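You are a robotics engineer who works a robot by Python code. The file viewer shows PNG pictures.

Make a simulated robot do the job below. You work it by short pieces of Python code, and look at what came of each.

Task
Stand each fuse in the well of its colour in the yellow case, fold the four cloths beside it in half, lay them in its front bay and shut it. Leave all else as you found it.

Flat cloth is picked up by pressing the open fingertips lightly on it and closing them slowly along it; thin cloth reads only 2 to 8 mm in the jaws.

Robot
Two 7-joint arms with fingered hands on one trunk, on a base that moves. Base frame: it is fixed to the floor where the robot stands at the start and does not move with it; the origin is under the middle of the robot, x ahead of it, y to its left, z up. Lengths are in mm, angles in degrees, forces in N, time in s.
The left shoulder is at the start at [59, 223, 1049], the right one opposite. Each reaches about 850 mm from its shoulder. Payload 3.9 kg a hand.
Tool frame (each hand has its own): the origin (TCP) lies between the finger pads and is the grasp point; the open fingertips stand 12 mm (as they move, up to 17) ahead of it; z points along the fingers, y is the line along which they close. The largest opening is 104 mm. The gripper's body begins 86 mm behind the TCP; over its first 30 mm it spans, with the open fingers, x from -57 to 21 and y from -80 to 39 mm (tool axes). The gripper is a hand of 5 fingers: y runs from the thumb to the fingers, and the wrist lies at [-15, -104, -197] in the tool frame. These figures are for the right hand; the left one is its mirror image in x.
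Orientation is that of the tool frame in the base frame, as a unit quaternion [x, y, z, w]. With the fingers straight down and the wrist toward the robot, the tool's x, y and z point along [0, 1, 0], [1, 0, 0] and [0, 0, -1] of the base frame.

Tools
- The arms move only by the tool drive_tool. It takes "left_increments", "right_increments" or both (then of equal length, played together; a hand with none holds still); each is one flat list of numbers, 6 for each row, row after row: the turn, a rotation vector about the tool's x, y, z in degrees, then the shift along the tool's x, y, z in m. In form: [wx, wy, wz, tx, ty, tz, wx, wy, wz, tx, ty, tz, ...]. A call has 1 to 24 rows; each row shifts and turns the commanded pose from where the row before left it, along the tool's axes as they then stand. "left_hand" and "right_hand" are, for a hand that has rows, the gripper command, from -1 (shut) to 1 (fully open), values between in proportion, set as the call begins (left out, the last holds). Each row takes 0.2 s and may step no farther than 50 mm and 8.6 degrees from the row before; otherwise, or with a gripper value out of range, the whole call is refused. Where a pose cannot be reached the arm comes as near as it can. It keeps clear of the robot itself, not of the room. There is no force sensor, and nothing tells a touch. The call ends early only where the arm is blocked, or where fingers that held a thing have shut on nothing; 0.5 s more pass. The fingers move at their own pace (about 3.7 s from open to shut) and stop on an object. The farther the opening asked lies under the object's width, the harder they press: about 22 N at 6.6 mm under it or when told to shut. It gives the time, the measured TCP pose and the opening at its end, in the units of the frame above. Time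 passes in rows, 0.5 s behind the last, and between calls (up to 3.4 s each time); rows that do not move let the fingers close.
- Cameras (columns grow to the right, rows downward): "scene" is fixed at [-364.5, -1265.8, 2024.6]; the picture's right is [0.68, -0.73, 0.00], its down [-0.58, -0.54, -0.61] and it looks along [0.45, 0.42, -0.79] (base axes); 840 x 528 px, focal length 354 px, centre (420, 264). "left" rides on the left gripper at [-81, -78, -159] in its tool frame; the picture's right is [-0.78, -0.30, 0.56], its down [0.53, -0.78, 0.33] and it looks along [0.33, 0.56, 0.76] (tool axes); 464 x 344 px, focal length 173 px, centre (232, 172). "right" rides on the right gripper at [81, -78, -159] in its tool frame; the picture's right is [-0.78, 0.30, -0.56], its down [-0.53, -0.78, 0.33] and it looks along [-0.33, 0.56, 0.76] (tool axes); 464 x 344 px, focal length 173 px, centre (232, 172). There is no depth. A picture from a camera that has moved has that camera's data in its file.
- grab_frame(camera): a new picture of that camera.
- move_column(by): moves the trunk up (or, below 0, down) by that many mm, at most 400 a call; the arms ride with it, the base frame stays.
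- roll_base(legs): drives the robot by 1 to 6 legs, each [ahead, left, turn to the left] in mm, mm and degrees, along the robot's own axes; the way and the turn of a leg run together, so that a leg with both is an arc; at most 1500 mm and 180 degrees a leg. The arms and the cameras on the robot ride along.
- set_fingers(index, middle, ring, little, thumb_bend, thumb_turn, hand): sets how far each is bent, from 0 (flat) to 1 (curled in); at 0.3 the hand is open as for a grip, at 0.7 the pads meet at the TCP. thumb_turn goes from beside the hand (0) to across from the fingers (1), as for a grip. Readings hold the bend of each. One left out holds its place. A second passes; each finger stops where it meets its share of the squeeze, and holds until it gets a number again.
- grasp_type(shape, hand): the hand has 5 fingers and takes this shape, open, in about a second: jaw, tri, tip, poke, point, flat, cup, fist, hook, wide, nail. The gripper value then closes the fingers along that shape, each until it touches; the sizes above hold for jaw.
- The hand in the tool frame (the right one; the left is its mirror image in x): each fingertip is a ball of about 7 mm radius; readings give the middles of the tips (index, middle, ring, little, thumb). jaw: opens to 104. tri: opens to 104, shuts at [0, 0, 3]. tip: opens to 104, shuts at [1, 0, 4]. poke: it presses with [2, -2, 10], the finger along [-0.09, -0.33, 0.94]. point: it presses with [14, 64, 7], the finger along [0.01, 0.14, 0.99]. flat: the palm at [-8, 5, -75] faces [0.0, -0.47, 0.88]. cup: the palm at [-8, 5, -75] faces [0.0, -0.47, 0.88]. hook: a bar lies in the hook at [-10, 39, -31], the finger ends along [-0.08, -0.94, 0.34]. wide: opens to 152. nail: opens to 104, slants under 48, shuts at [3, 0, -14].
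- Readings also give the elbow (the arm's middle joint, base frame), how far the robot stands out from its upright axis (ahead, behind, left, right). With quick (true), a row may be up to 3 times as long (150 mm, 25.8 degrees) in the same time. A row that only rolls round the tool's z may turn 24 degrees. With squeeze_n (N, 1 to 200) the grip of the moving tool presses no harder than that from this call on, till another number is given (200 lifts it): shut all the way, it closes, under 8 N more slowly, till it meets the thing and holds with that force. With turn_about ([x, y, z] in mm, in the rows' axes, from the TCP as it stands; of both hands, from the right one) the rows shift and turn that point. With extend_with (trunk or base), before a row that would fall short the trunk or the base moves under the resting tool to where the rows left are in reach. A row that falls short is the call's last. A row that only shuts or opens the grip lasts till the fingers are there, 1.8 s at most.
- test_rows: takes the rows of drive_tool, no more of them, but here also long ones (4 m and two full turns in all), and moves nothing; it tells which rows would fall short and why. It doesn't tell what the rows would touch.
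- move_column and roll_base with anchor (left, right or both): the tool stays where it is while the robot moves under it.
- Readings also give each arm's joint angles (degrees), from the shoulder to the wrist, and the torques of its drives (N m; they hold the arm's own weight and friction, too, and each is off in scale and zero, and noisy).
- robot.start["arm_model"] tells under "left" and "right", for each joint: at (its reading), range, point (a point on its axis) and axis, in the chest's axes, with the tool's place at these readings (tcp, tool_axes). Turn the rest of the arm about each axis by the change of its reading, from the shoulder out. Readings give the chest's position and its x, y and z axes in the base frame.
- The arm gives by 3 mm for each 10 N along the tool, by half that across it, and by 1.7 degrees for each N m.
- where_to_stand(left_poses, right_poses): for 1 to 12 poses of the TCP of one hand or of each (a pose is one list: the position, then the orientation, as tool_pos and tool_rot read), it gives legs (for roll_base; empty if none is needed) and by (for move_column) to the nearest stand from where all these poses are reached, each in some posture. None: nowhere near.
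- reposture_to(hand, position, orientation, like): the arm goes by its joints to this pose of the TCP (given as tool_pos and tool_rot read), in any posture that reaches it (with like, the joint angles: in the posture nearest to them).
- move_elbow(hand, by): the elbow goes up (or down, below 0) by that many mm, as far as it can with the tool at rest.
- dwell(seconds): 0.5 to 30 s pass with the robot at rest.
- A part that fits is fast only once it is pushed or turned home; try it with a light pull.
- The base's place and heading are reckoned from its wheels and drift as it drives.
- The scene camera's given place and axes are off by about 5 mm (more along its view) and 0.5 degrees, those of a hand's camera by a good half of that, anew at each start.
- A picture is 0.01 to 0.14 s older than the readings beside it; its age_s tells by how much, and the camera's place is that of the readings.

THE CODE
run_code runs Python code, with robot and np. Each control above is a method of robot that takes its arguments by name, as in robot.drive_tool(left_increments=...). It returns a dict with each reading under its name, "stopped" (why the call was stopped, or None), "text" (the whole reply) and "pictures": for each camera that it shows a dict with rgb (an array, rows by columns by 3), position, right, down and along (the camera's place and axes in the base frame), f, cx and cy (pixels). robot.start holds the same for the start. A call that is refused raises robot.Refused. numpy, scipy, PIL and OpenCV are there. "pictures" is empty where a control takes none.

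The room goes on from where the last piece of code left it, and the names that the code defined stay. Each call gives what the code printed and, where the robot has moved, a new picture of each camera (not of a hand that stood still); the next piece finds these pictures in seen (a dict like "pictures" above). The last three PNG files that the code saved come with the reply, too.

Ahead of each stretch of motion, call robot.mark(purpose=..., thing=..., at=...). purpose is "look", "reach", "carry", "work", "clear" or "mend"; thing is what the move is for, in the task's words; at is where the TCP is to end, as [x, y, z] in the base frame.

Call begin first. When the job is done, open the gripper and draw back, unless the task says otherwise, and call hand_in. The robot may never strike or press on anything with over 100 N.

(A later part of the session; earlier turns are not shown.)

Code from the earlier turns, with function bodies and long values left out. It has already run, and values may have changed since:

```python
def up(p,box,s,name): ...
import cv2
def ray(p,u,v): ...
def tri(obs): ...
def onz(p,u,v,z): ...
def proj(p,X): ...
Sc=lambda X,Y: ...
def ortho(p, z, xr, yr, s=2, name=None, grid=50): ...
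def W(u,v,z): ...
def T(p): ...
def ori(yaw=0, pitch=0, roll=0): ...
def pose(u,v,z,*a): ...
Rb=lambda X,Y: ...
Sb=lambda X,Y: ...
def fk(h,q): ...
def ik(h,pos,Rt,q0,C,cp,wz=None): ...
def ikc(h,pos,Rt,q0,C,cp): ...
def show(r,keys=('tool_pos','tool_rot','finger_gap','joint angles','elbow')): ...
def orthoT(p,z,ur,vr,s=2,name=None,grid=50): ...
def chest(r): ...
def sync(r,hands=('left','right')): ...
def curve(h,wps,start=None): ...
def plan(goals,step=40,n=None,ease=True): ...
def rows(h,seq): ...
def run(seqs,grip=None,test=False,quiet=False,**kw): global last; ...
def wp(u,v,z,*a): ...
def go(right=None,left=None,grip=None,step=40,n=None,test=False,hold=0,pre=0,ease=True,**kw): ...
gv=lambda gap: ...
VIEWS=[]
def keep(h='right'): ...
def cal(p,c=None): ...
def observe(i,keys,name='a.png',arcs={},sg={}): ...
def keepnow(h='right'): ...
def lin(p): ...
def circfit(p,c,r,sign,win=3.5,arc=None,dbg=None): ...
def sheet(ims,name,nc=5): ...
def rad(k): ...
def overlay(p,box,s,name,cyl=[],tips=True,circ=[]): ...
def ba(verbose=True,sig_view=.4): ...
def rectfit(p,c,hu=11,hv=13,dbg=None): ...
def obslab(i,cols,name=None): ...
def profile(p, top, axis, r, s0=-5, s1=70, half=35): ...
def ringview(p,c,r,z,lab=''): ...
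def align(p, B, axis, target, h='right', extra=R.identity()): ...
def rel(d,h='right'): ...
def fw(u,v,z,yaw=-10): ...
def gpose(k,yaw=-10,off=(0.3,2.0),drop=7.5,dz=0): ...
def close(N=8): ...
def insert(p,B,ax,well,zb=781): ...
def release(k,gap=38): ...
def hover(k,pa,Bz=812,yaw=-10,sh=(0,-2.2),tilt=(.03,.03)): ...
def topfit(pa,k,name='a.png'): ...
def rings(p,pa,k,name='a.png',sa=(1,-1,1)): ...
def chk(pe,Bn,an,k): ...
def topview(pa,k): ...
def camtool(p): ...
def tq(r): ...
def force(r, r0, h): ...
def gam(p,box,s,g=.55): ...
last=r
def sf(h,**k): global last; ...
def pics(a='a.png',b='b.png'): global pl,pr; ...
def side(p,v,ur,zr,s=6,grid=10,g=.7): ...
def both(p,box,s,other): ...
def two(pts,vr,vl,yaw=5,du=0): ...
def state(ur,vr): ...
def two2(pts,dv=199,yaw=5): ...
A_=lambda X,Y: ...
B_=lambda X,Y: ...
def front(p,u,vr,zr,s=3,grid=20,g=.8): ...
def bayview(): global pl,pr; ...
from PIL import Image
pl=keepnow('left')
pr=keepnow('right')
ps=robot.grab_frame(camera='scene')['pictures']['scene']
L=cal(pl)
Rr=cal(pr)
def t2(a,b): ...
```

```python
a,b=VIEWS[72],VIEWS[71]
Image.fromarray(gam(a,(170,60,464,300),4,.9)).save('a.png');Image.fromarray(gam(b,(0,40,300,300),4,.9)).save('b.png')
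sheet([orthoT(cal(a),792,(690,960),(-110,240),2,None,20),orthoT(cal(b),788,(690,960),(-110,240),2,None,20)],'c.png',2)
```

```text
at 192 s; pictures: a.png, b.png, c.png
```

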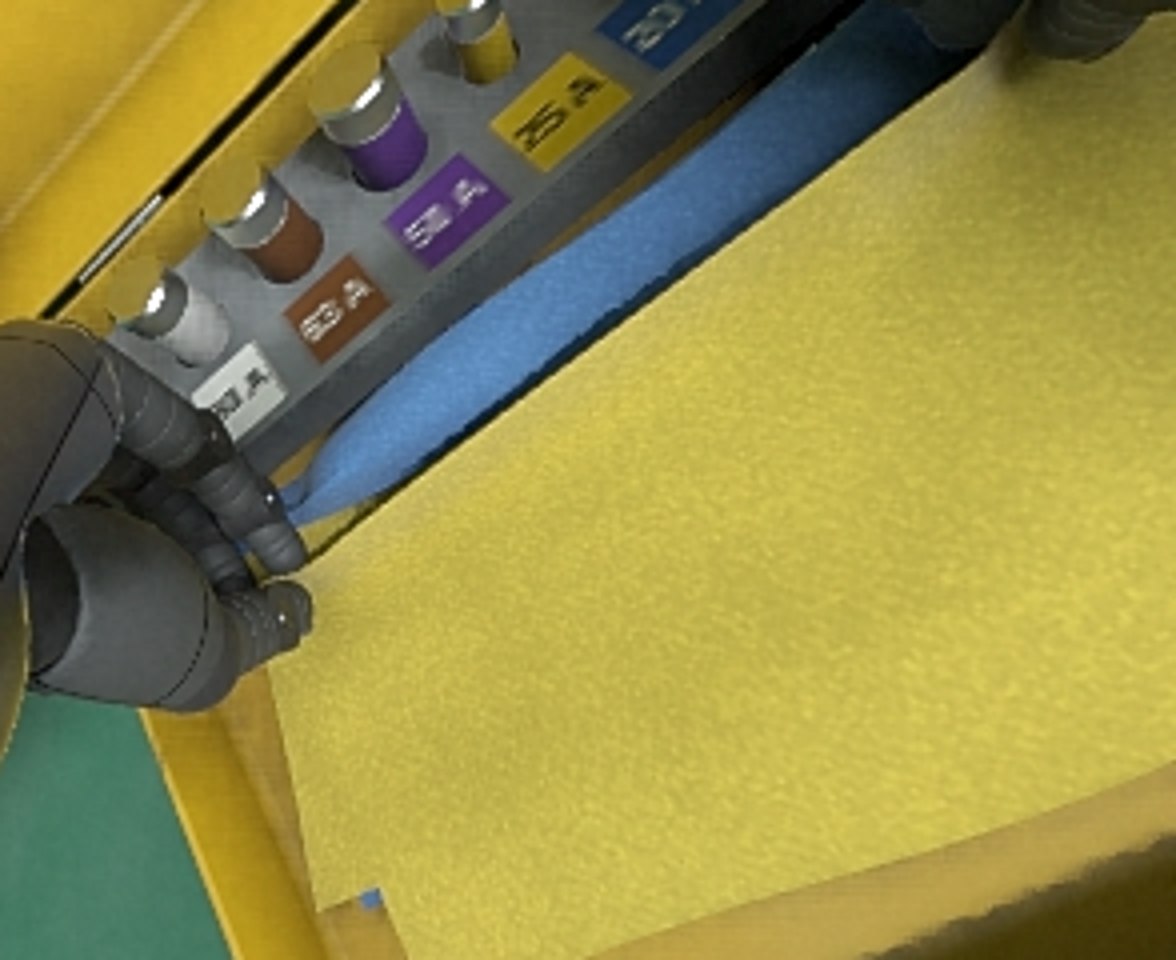

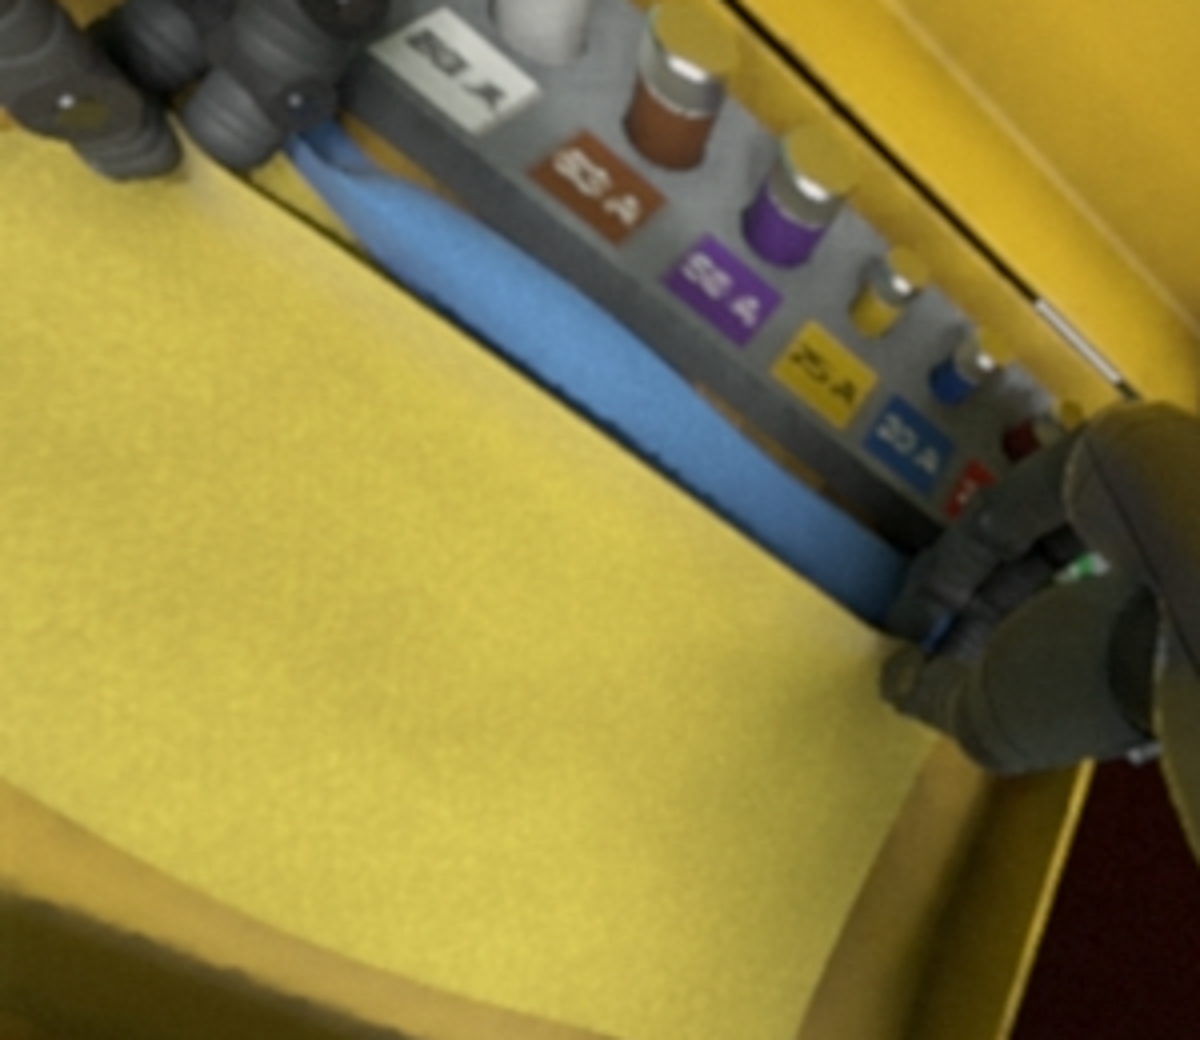

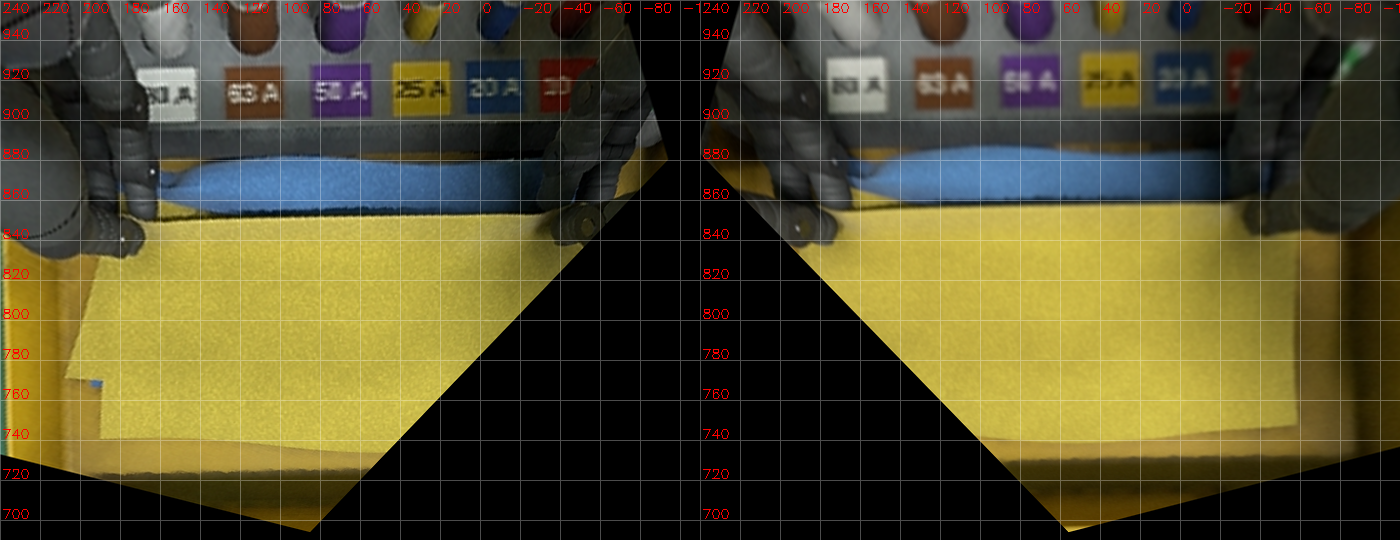

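```python
ims=[robot.grab_frame(camera='scene')['pictures']['scene'] for _ in range(12)]
av=np.mean([p['rgb'].astype(float) for p in ims],0)
q=dict(ps);q['rgb']=av.astype(np.uint8)
box=(295,120,375,175);s=16
im=gam(q,box,s,.8).copy()
def pj(X): 
    uv=proj(ps,np.array(X)[None,None,:])[0,0];return (int((uv[0]-box[0])*s),int((uv[1]-box[1])*s))
for X,c in [((650,168,902),(255,0,0)),((634.8,182.7,782.5),(0,0,255)),((630,175,803),(0,255,255)),((708,215,819),(255,0,255)),((708,-92,819),(255,0,255)),((985,215,819),(255,0,255)),((708,-92,780),(255,0,255))]:
    cv2.circle(im,pj(W(*X)),5,c,-1)
Image.fromarray(im).save('a.png')
sheet([orthoT(cal(VIEWS[i]),z,(790,1070),(220,520),1.6,None,20) for i,z in ((62,780),(61,776),(66,780),(65,776),(68,780),(67,776))],'b.png',2)
a,b=VIEWS[70],VIEWS[69]
sheet([gam(a,(170,60,464,300),3,.9),gam(b,(0,40,294,280),3,.9)],'c.png',2)
```

```text
at 192 s; pictures: a.png, b.png, c.png
```

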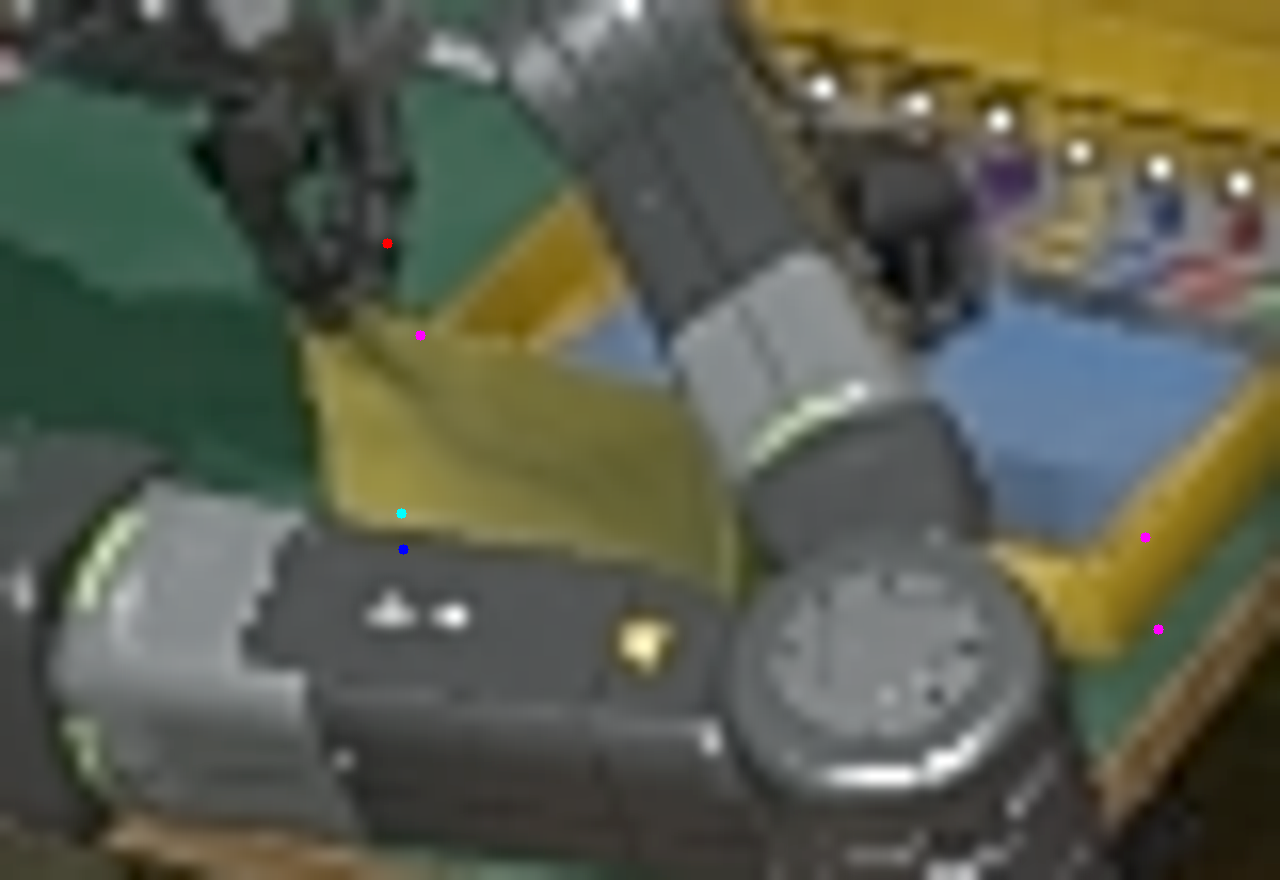

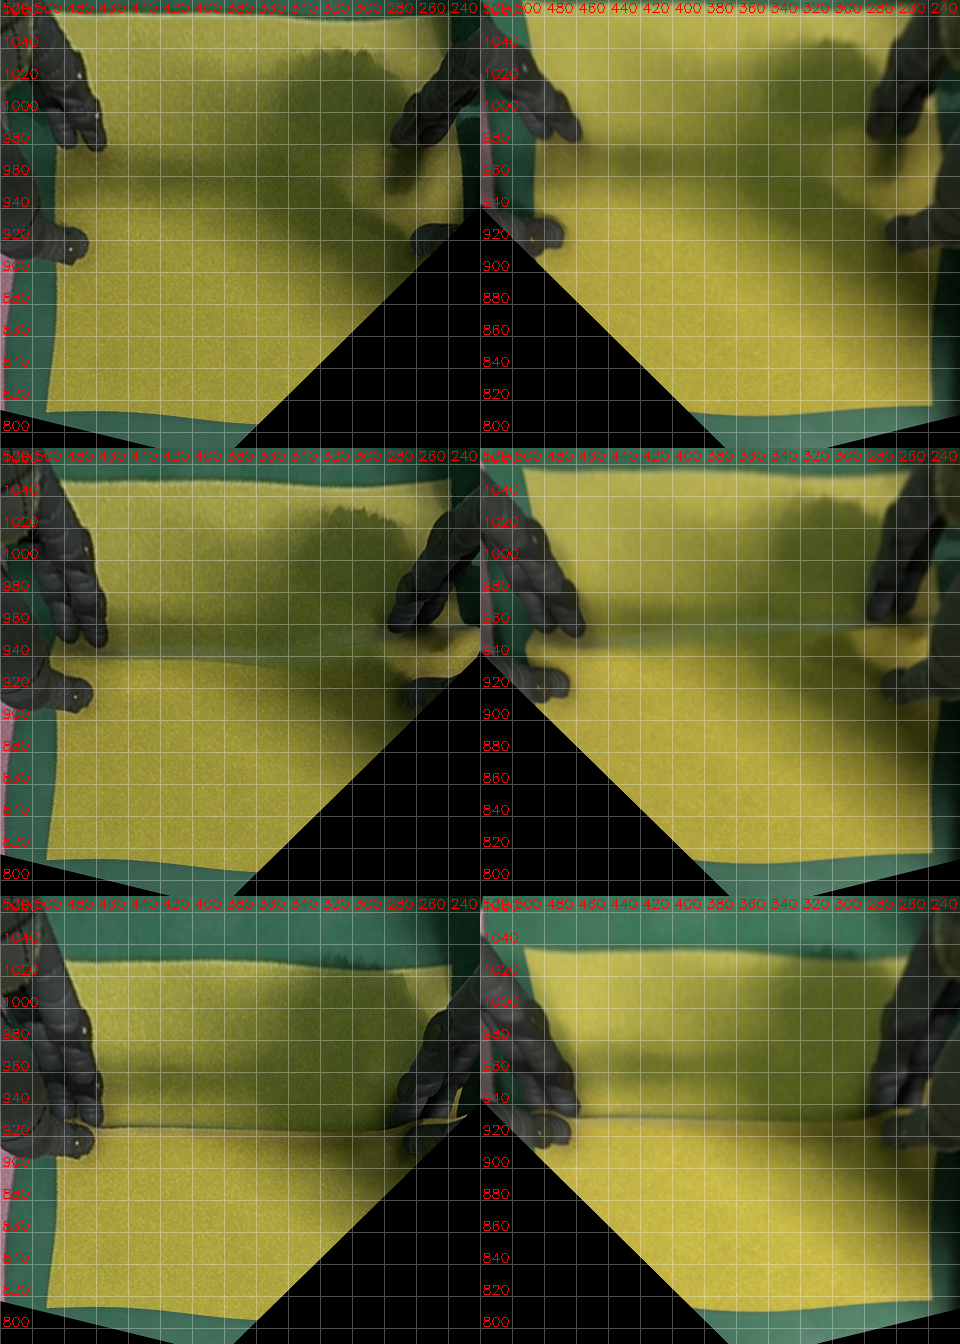

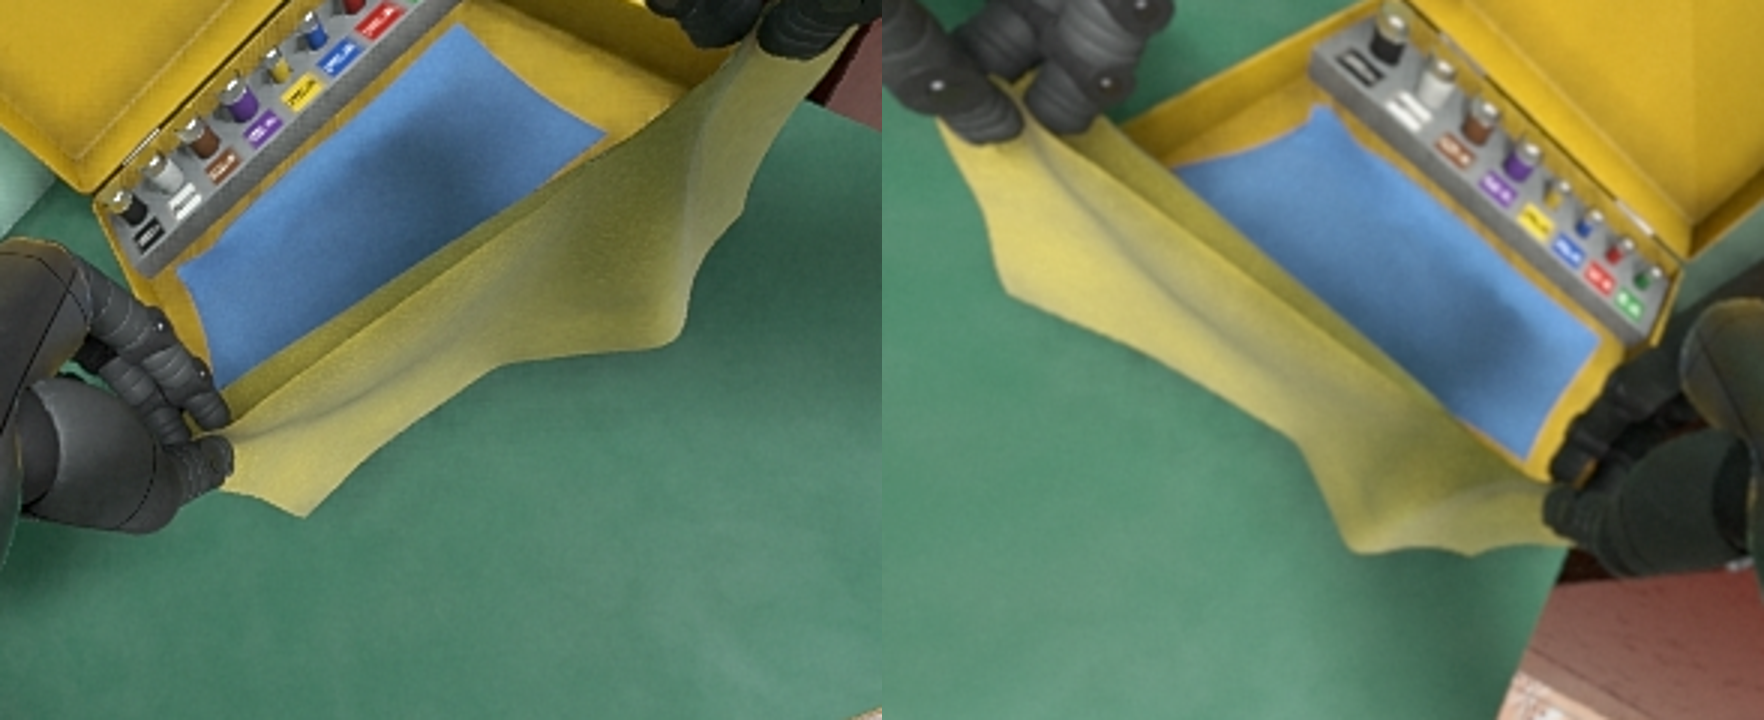

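```python
print('blue NL',t2((697/3,521/3),(342/3,232/3)))
print('blue NR',t2((1055/3,256/3),(681/3,524/3)))
print('blue FL',t2((652/3,412/3),(476/3,175/3)))
a,b=VIEWS[62],VIEWS[61]
Image.fromarray(gam(pl,(230,190,310,250),12,1)).save('a.png');Image.fromarray(gam(pr,(0,60,80,150),12,1)).save('b.png')
sheet([side(pl,190,(600,720),(760,930),4),side(pr,190,(600,720),(760,930),4)],'c.png',2)
```

```text
blue NL (array([766.4, 194. , 799.3]), [2.8, 2.8])
blue NR (array([751.4, -47.6, 804.3]), [2.4, 2.4])
blue FL (array([872.7, 186.1, 800.8]), [0.6, 0.6])
at 192 s; pictures: a.png, b.png, c.png
```

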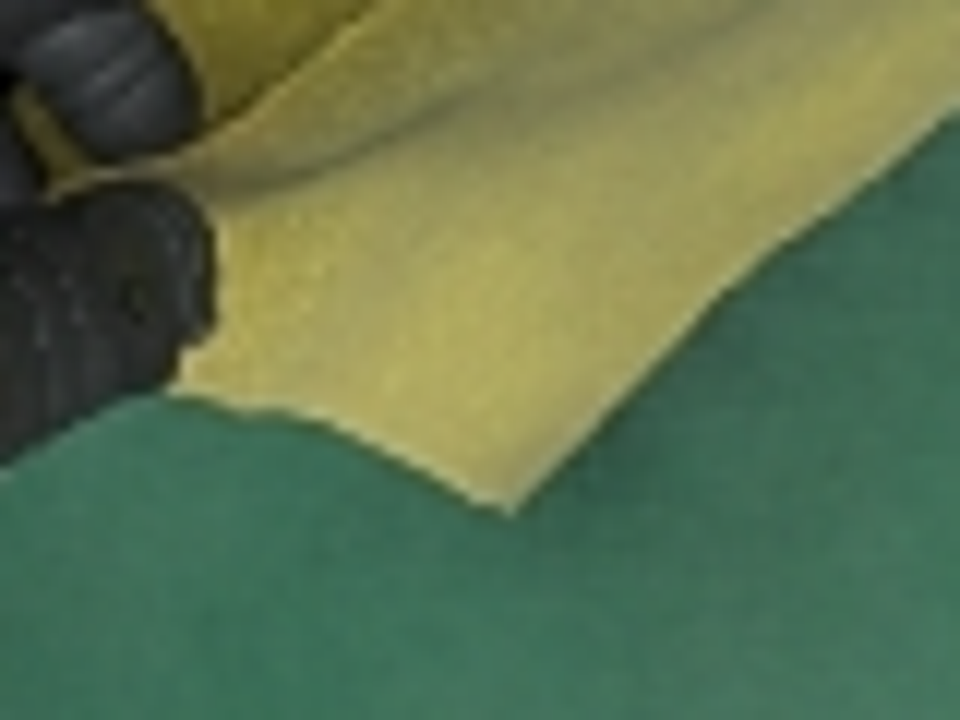

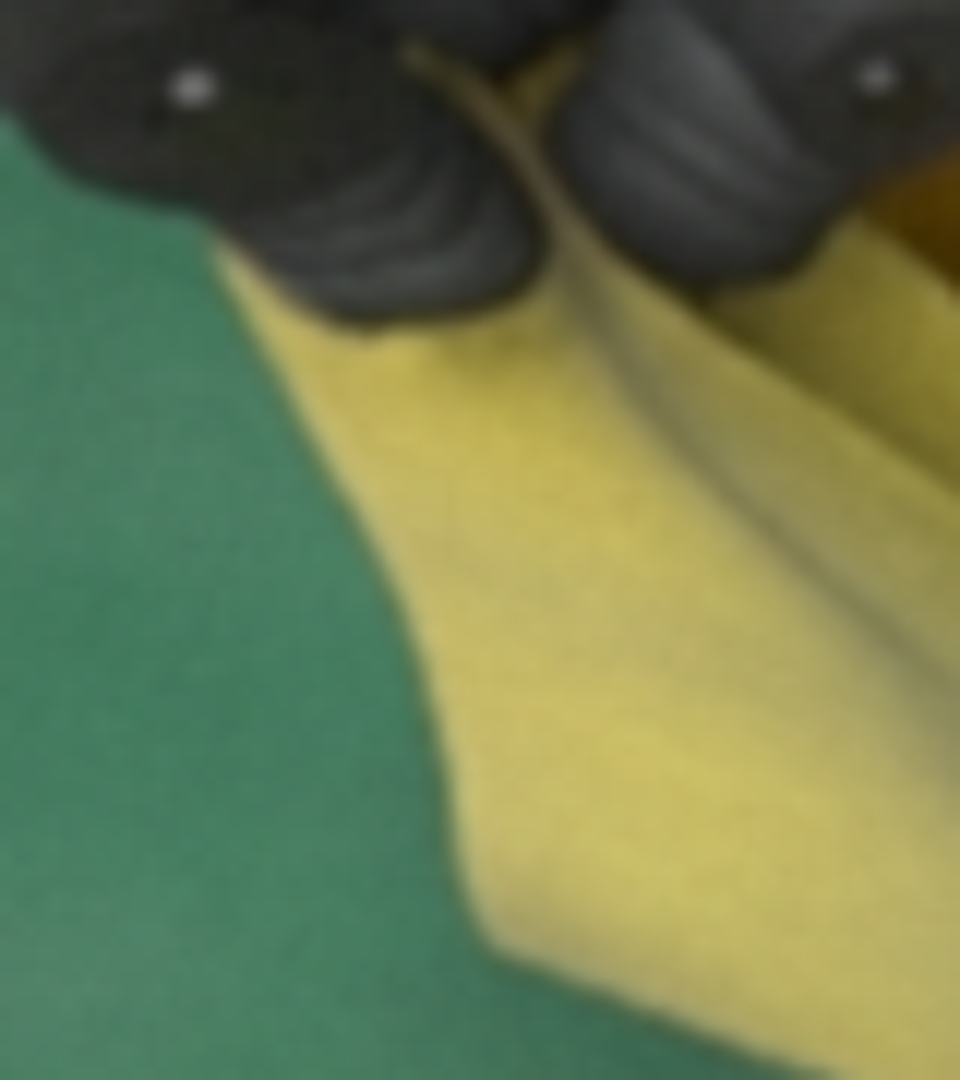

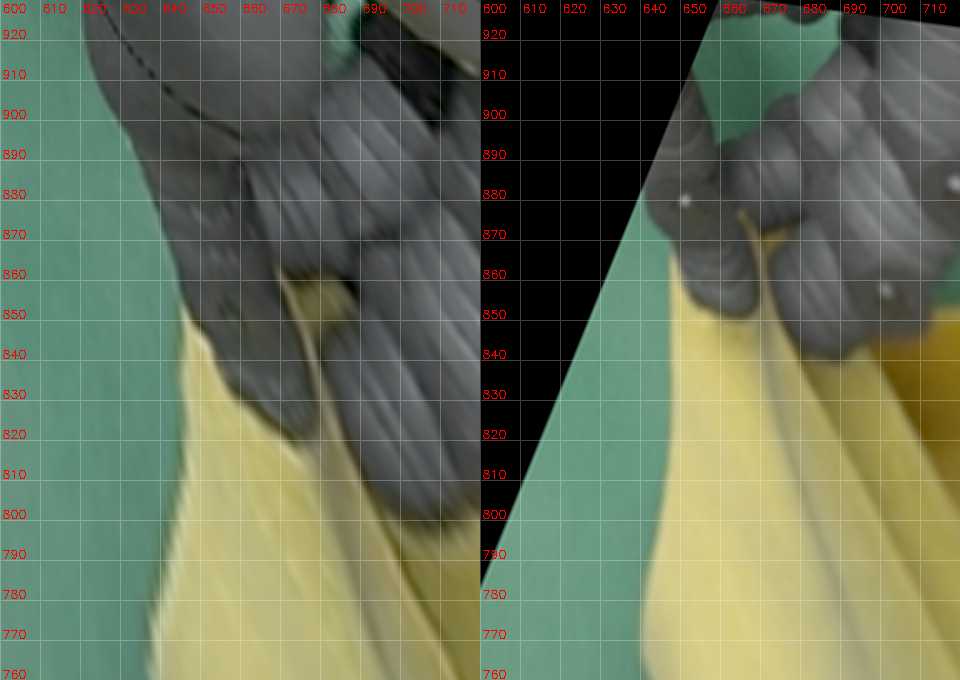

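```python
print([(j['range']) for j in robot.start['arm_model']['left']['joints']] if 'joints' in robot.start['arm_model']['left'] else robot.start['arm_model']['left'].keys())
for pe in (-30,-22):
    g=dict(right=[(723,-33,900,5,pe*.25),(765,-33,893,5,pe*.4),(797,-33,877,5,pe*.5),(828,-33,846,5,pe*.5),(848,-33,814,5,pe*.5)],
       left=[(720,168,903,-5,pe*.55),(762,168,897,-5,pe*.85),(794,168,882,-5,pe),(824,168,852,-5,pe),(843,168,821,-5,pe)])
    go(**g,step=22,test=True)
```

```text
dict_keys(['at', 'range', 'point', 'axis', 'slides', 'tcp', 'tool_axes'])
13 rows: left hand would fall short: row 11, 12 (row 11: joint 2 at its end (1 is at the shoulder); short by 7.0 mm and 0.0 degrees; the last pose is in reach with the trunk moved by -100.0 mm; with extend_with the robot looks for a place from which the rows are in reach)
left fingertips at the last pose, as now bent (base frame): [[747.0, 430.0, 815.0], [741.0, 446.0, 818.0], [746.0, 460.0, 868.0], [747.0, 471.0, 872.0], [733.0, 432.0, 821.0]]
right fingertips at the last pose, as now bent (base frame): [[814.0, 253.0, 810.0], [820.0, 237.0, 813.0], [820.0, 223.0, 864.0], [826.0, 214.0, 868.0], [804.0, 242.0, 813.0]]
12 rows: every row is in reach
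left fingertips at the last pose, as now bent (base frame): [[748.0, 430.0, 815.0], [742.0, 446.0, 818.0], [740.0, 459.0, 870.0], [740.0, 469.0, 874.0], [733.0, 432.0, 820.0]]
right fingertips at the last pose, as now bent (base frame): [[814.0, 253.0, 811.0], [820.0, 237.0, 813.0], [816.0, 221.0, 864.0], [822.0, 213.0, 868.0], [804.0, 242.0, 812.0]]
at 192 s; pictures: scene
```

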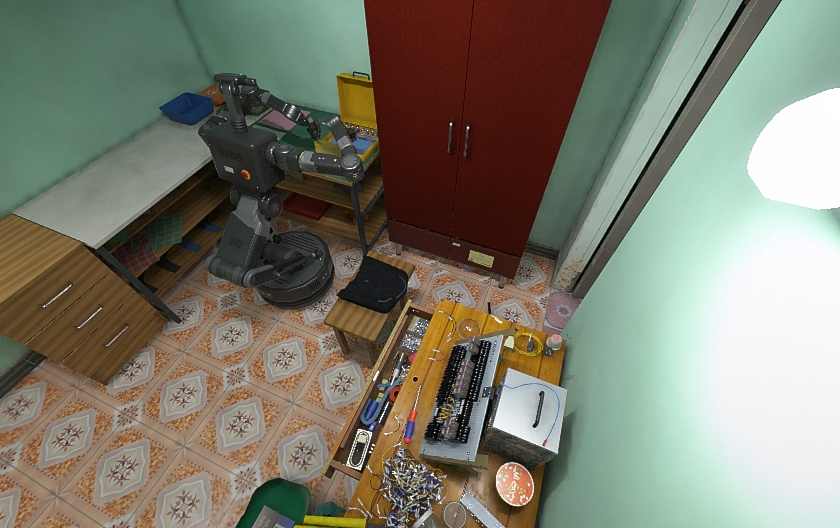

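```python
for pe in (-27,-25,-23,-22):
    g=dict(right=[(723,-33,900,5,pe*.25),(765,-33,893,5,pe*.4),(797,-33,877,5,pe*.5),(826,-33,846,5,pe*.5),(845,-33,814,5,pe*.5)],
       left=[(720,168,903,-5,pe*.55),(762,168,897,-5,pe*.85),(794,168,882,-5,pe),(822,168,852,-5,pe),(841,168,820,-5,pe)])
    r=go(**g,step=22,test=True)
    if 'every row is in reach' in r['text']: break
print(pe)
robot.mark(purpose='mend',thing='yellow cloth',at=W(845,-33,814).tolist())
go(**g,step=22)
bayview()
```

```text
12 rows: left hand would fall short: row 12 (row 12: joint 2 at its end (1 is at the shoulder); short by 10.0 mm and 0.0 degrees; the last pose is in reach with the trunk moved by -50.0 mm; with extend_with the robot looks for a place from which the rows are in reach)
left fingertips at the last pose, as now bent (base frame): [[746.0, 429.0, 814.0], [740.0, 445.0, 817.0], [742.0, 459.0, 868.0], [743.0, 469.0, 872.0], [732.0, 432.0, 819.0]]
right fingertips at the last pose, as now bent (base frame): [[812.0, 252.0, 810.0], [817.0, 236.0, 813.0], [816.0, 221.0, 864.0], [822.0, 213.0, 869.0], [801.0, 241.0, 813.0]]
12 rows: every row is in reach
left fingertips at the last pose, as now bent (base frame): [[746.0, 429.0, 814.0], [740.0, 445.0, 817.0], [740.0, 458.0, 868.0], [741.0, 469.0, 872.0], [731.0, 432.0, 819.0]]
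right fingertips at the last pose, as now bent (base frame): [[811.0, 252.0, 810.0], [817.0, 236.0, 813.0], [815.0, 221.0, 864.0], [821.0, 212.0, 868.0], [801.0, 241.0, 812.0]]
-25
left t 195.3 T [843.1 168.6 818. ] err [ 2.1  0.6 -2. ] 0.36 gap 0.3 q [ 99. -21. -85.  20.  78. -81.  36.] elb [ 586.  367. 1040.]
right t 195.3 T [845.8 -31.8 813. ] err [ 0.8  1.2 -1. ] 0.25 gap 0.0 q [  91.   51.  -78.   81. -107.   72. -154.] elb [ 513. -183. 1011.]
at 195 s; pictures: scene, right, left, a.png, b.png, c.png
```

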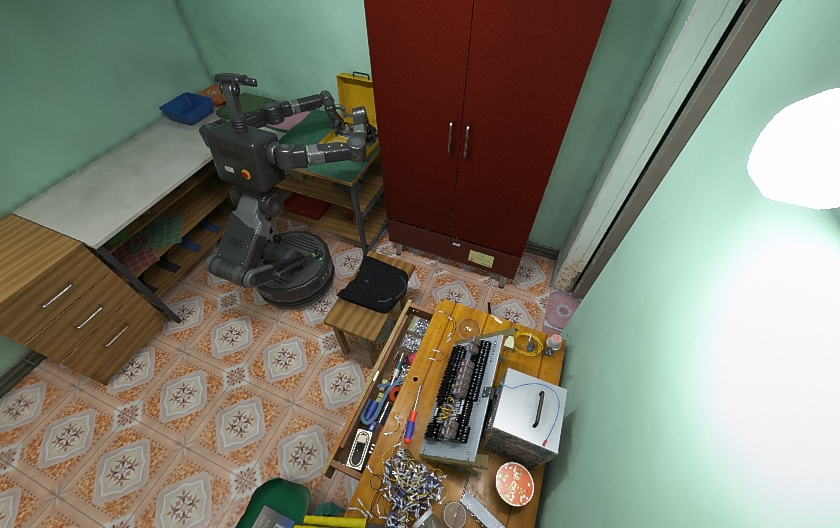

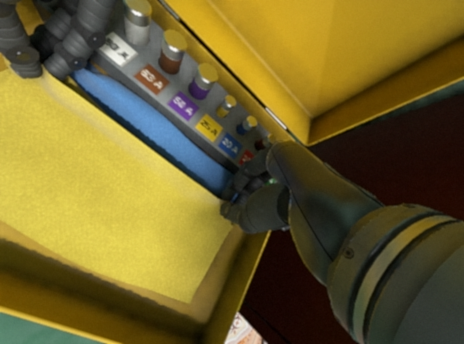

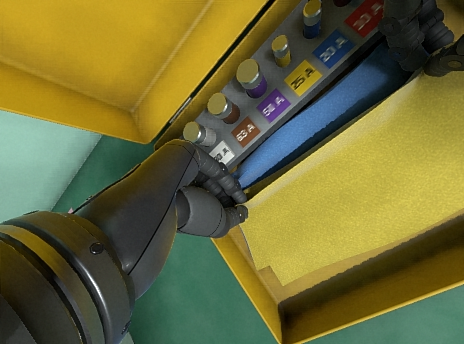

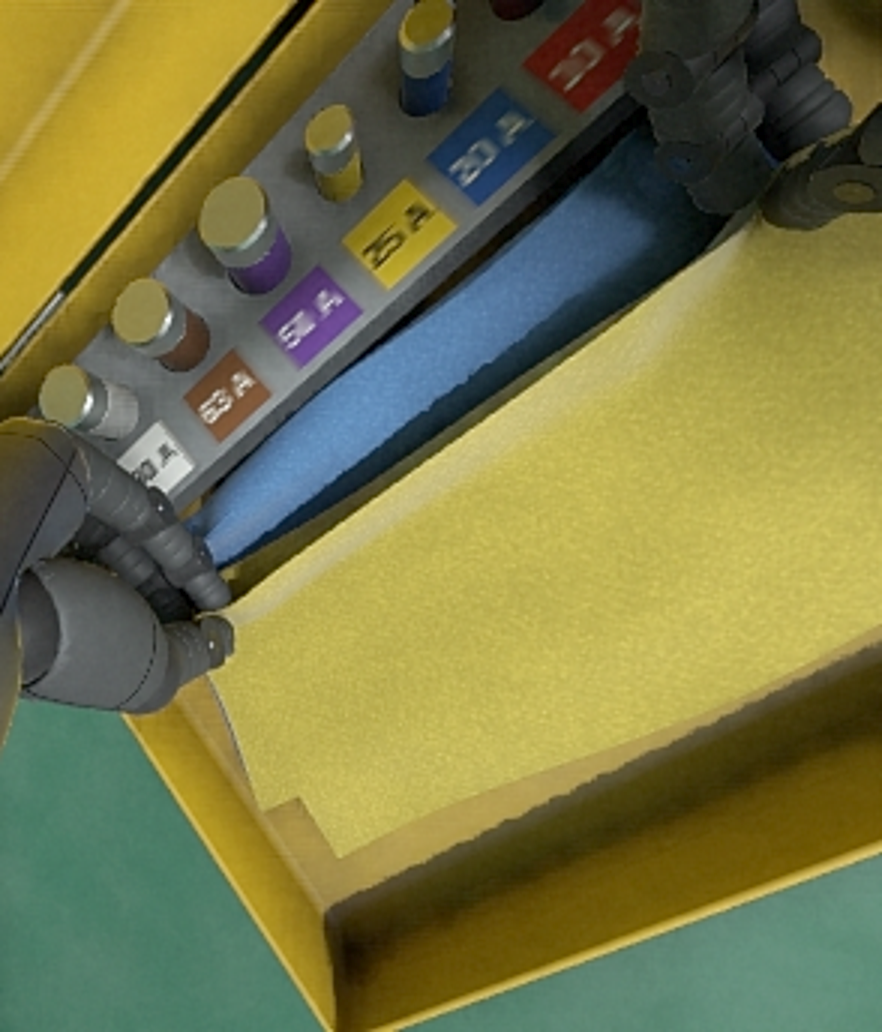

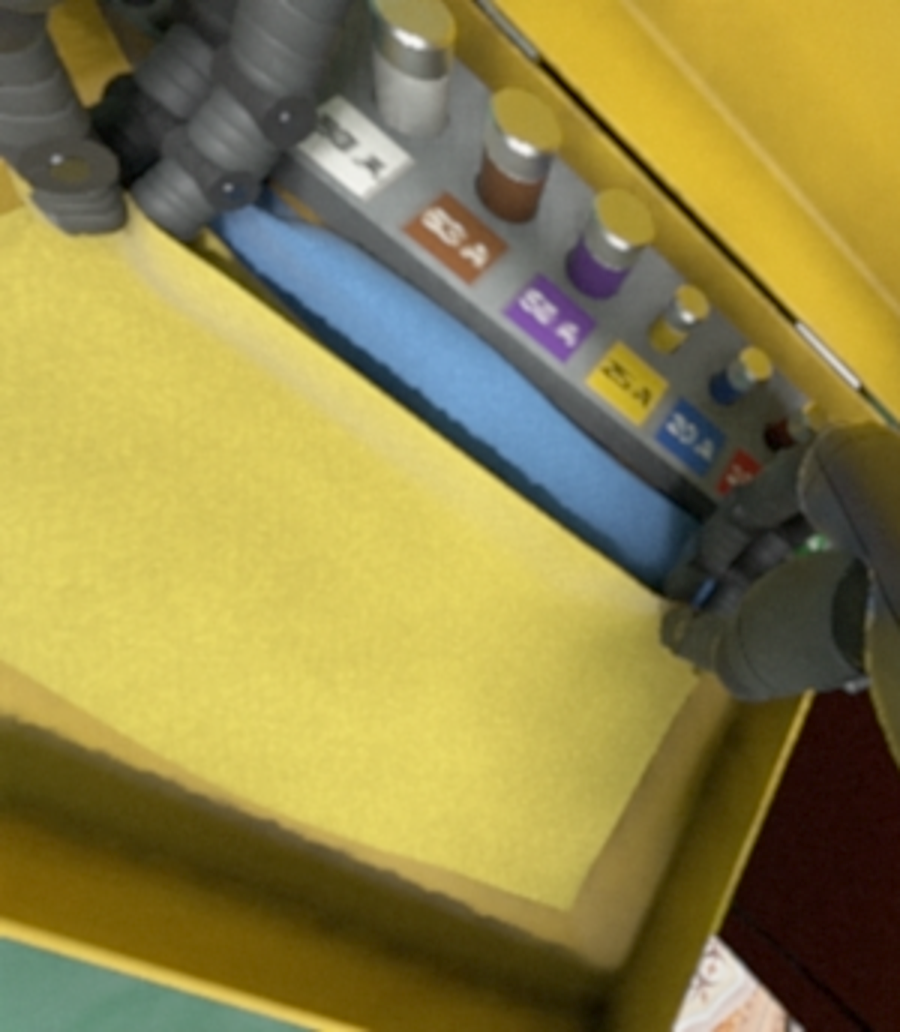

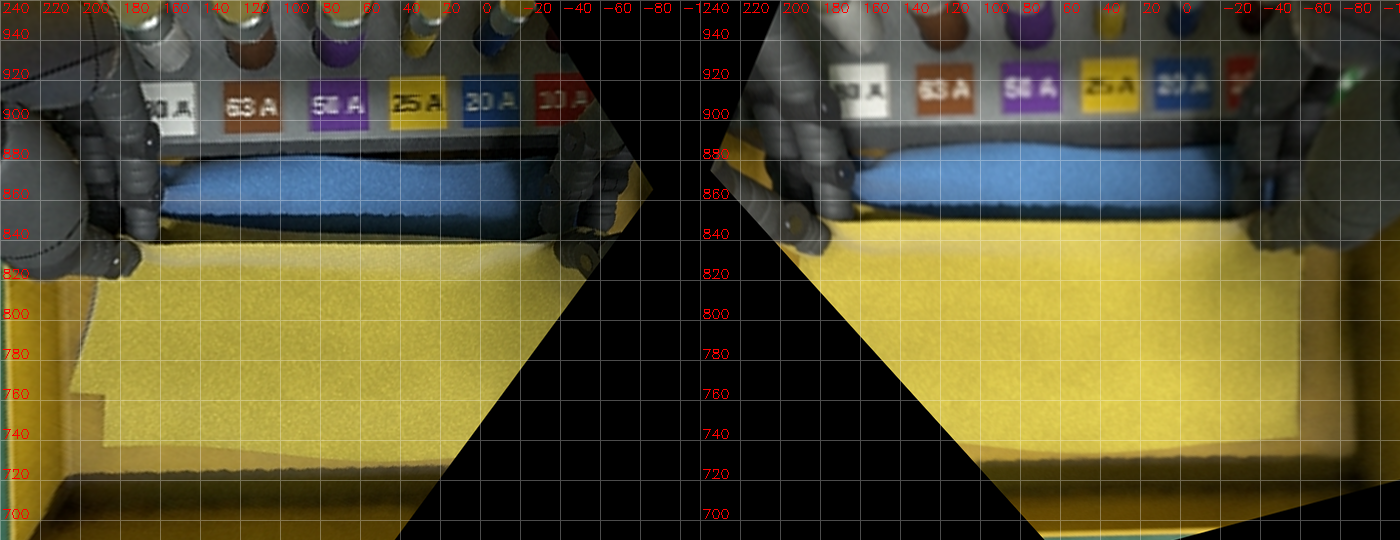

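```python
before=(pl,pr)
robot.mark(purpose='mend',thing='yellow cloth',at=W(843,168,818).tolist())
sf('left',middle=.62)
pl=keepnow('left');pr=keepnow('right')
sheet([gam(before[0],(200,150,330,300),6,.7),gam(pl,(200,150,330,300),6,.7)],'a.png',2)
sheet([gam(before[1],(0,20,130,150),6,.7),gam(pr,(0,20,130,150),6,.7)],'b.png',2)
```

```text
left 196.5 None [0.71, 0.63, 0.92, 0.92, 0.7, 1.0] [[-6.7, 6.2, 1.8], [10.7, 17.2, 3.5], [24.3, -16.1, -48.2], [33.8, -15.5, -52.9], [-0.2, -7.4, 3.1]] 0.1
at 197 s; pictures: scene, a.png, b.png
```

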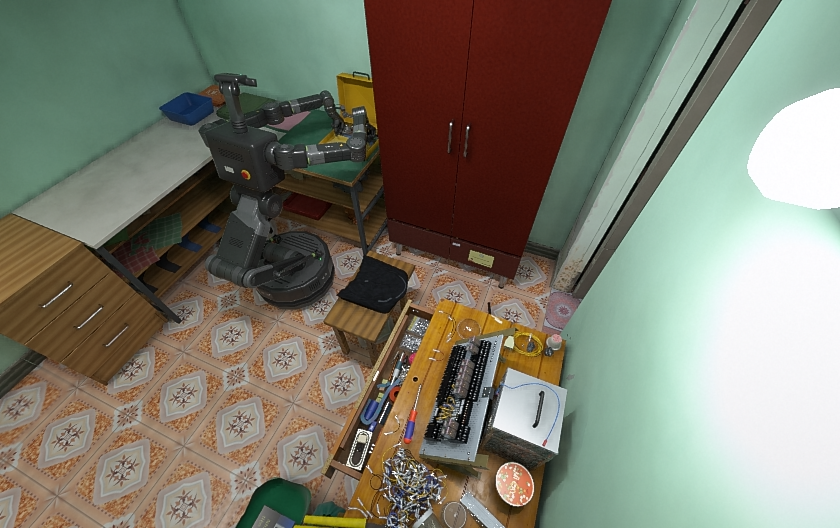

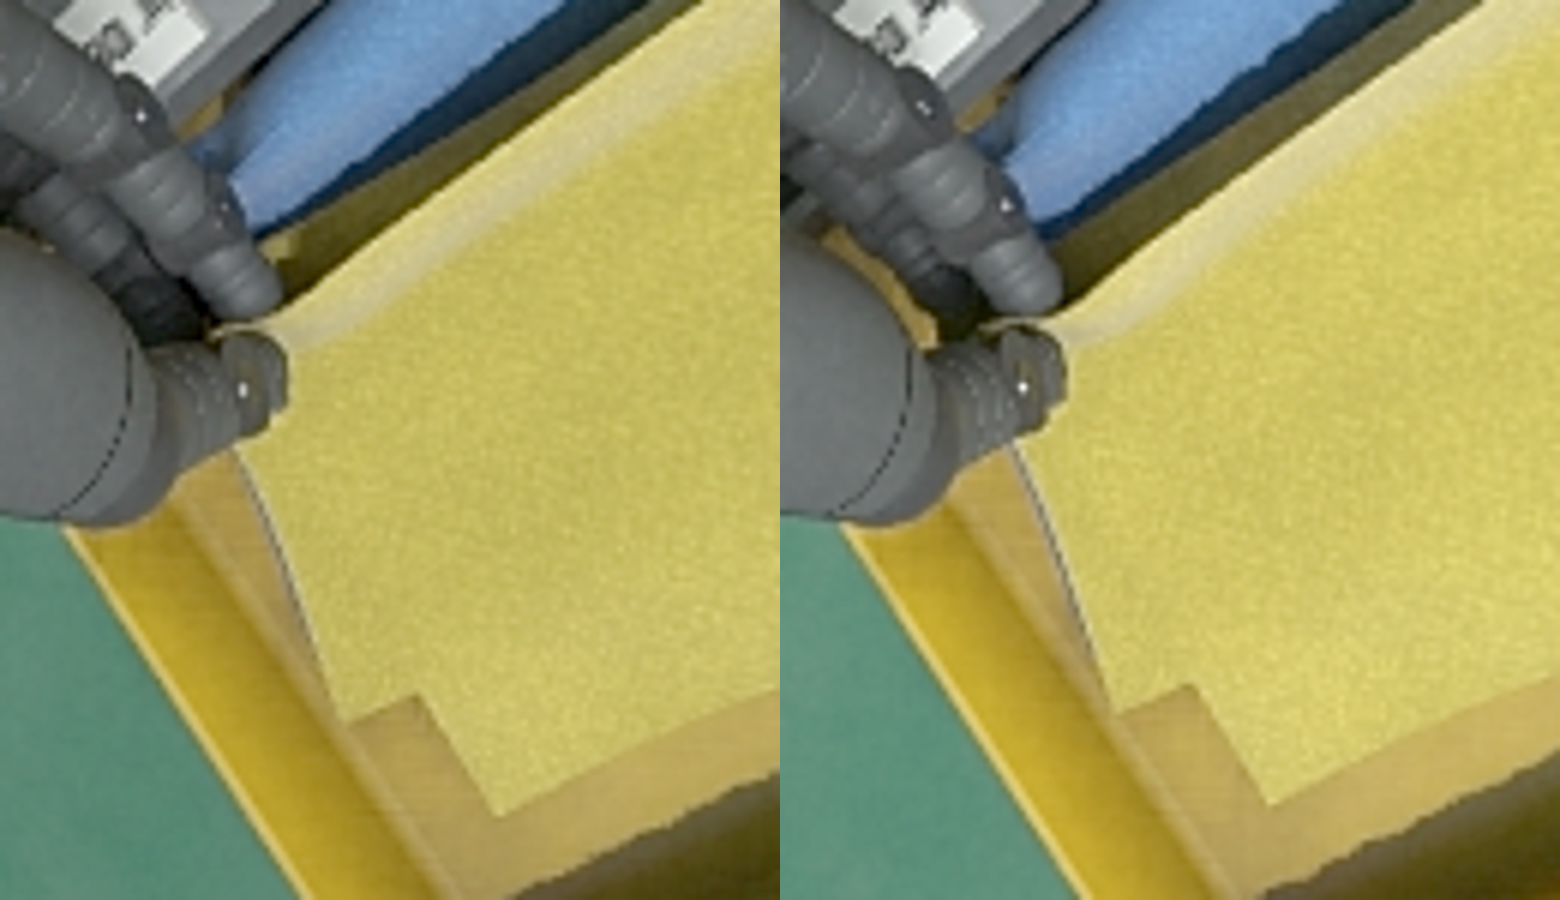

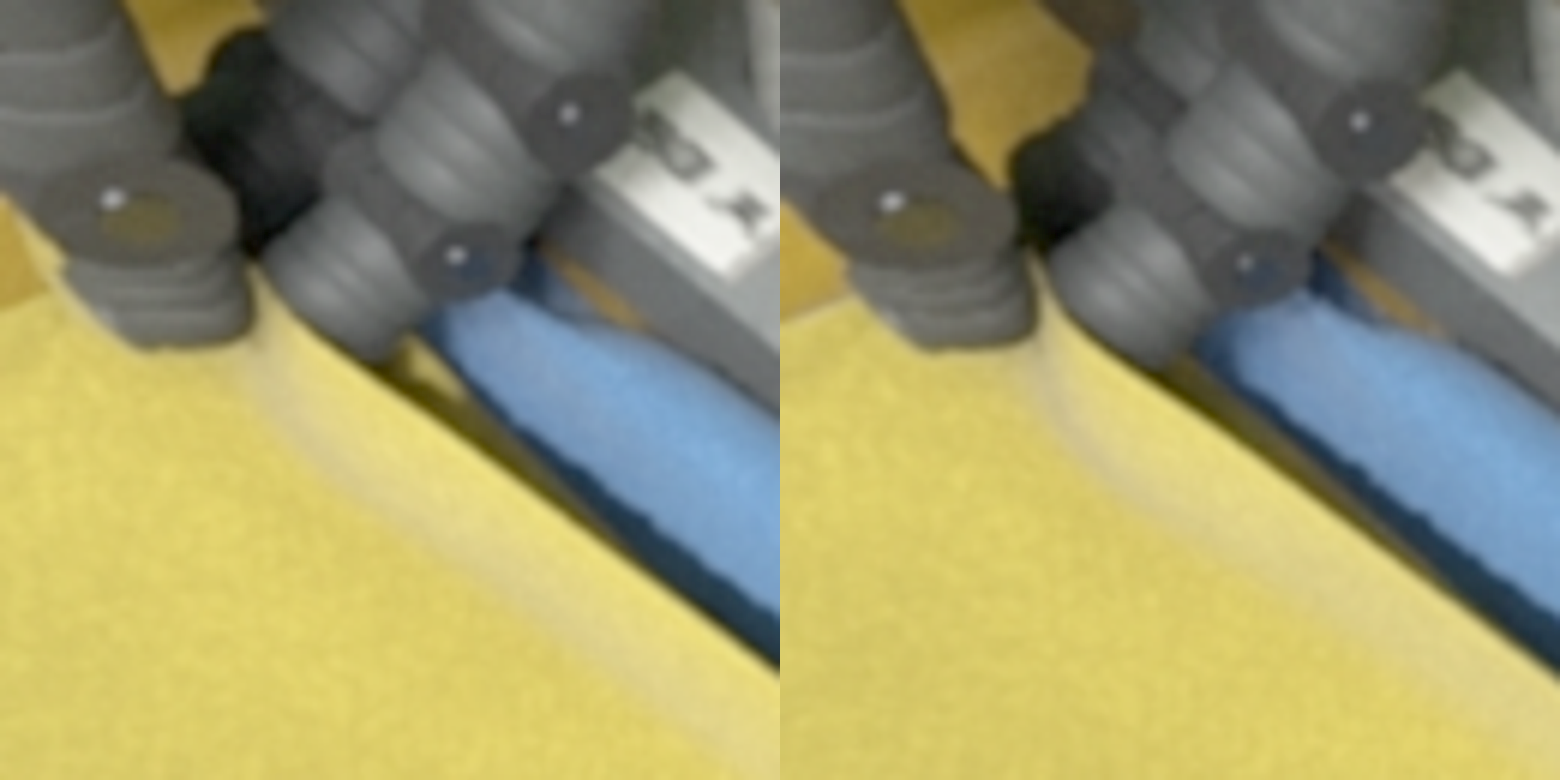

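```python
g=dict(right=[(850,-33,813,5,-8)],left=[(861,168,817,-5,-8)])
go(**g,n=5,test=True)
robot.mark(purpose='mend',thing='yellow cloth',at=W(861,168,817).tolist())
go(**g,n=5)
bayview()
```

```text
5 rows: every row is in reach
left fingertips at the last pose, as now bent (base frame): [[767.0, 435.0, 812.0], [773.0, 455.0, 809.0], [745.0, 461.0, 865.0], [744.0, 471.0, 870.0], [751.0, 438.0, 813.0]]
right fingertips at the last pose, as now bent (base frame): [[816.0, 254.0, 810.0], [822.0, 238.0, 812.0], [816.0, 221.0, 862.0], [822.0, 212.0, 867.0], [806.0, 243.0, 811.0]]
left t 198.9 T [859.2 165.6 818.9] err [-1.8 -2.4  1.9] 0.33 gap 0.0 q [100.  -8. -93.  51.  67. -71.  58.] elb [ 610.  437. 1042.]
right t 198.9 T [849.7 -33.5 812.2] err [-0.3 -0.5 -0.8] 0.23 gap 0.0 q [  90.   52.  -77.   84. -110.   68. -152.] elb [ 504. -191. 1007.]
at 199 s; pictures: scene, right, left, a.png, b.png, c.png
```

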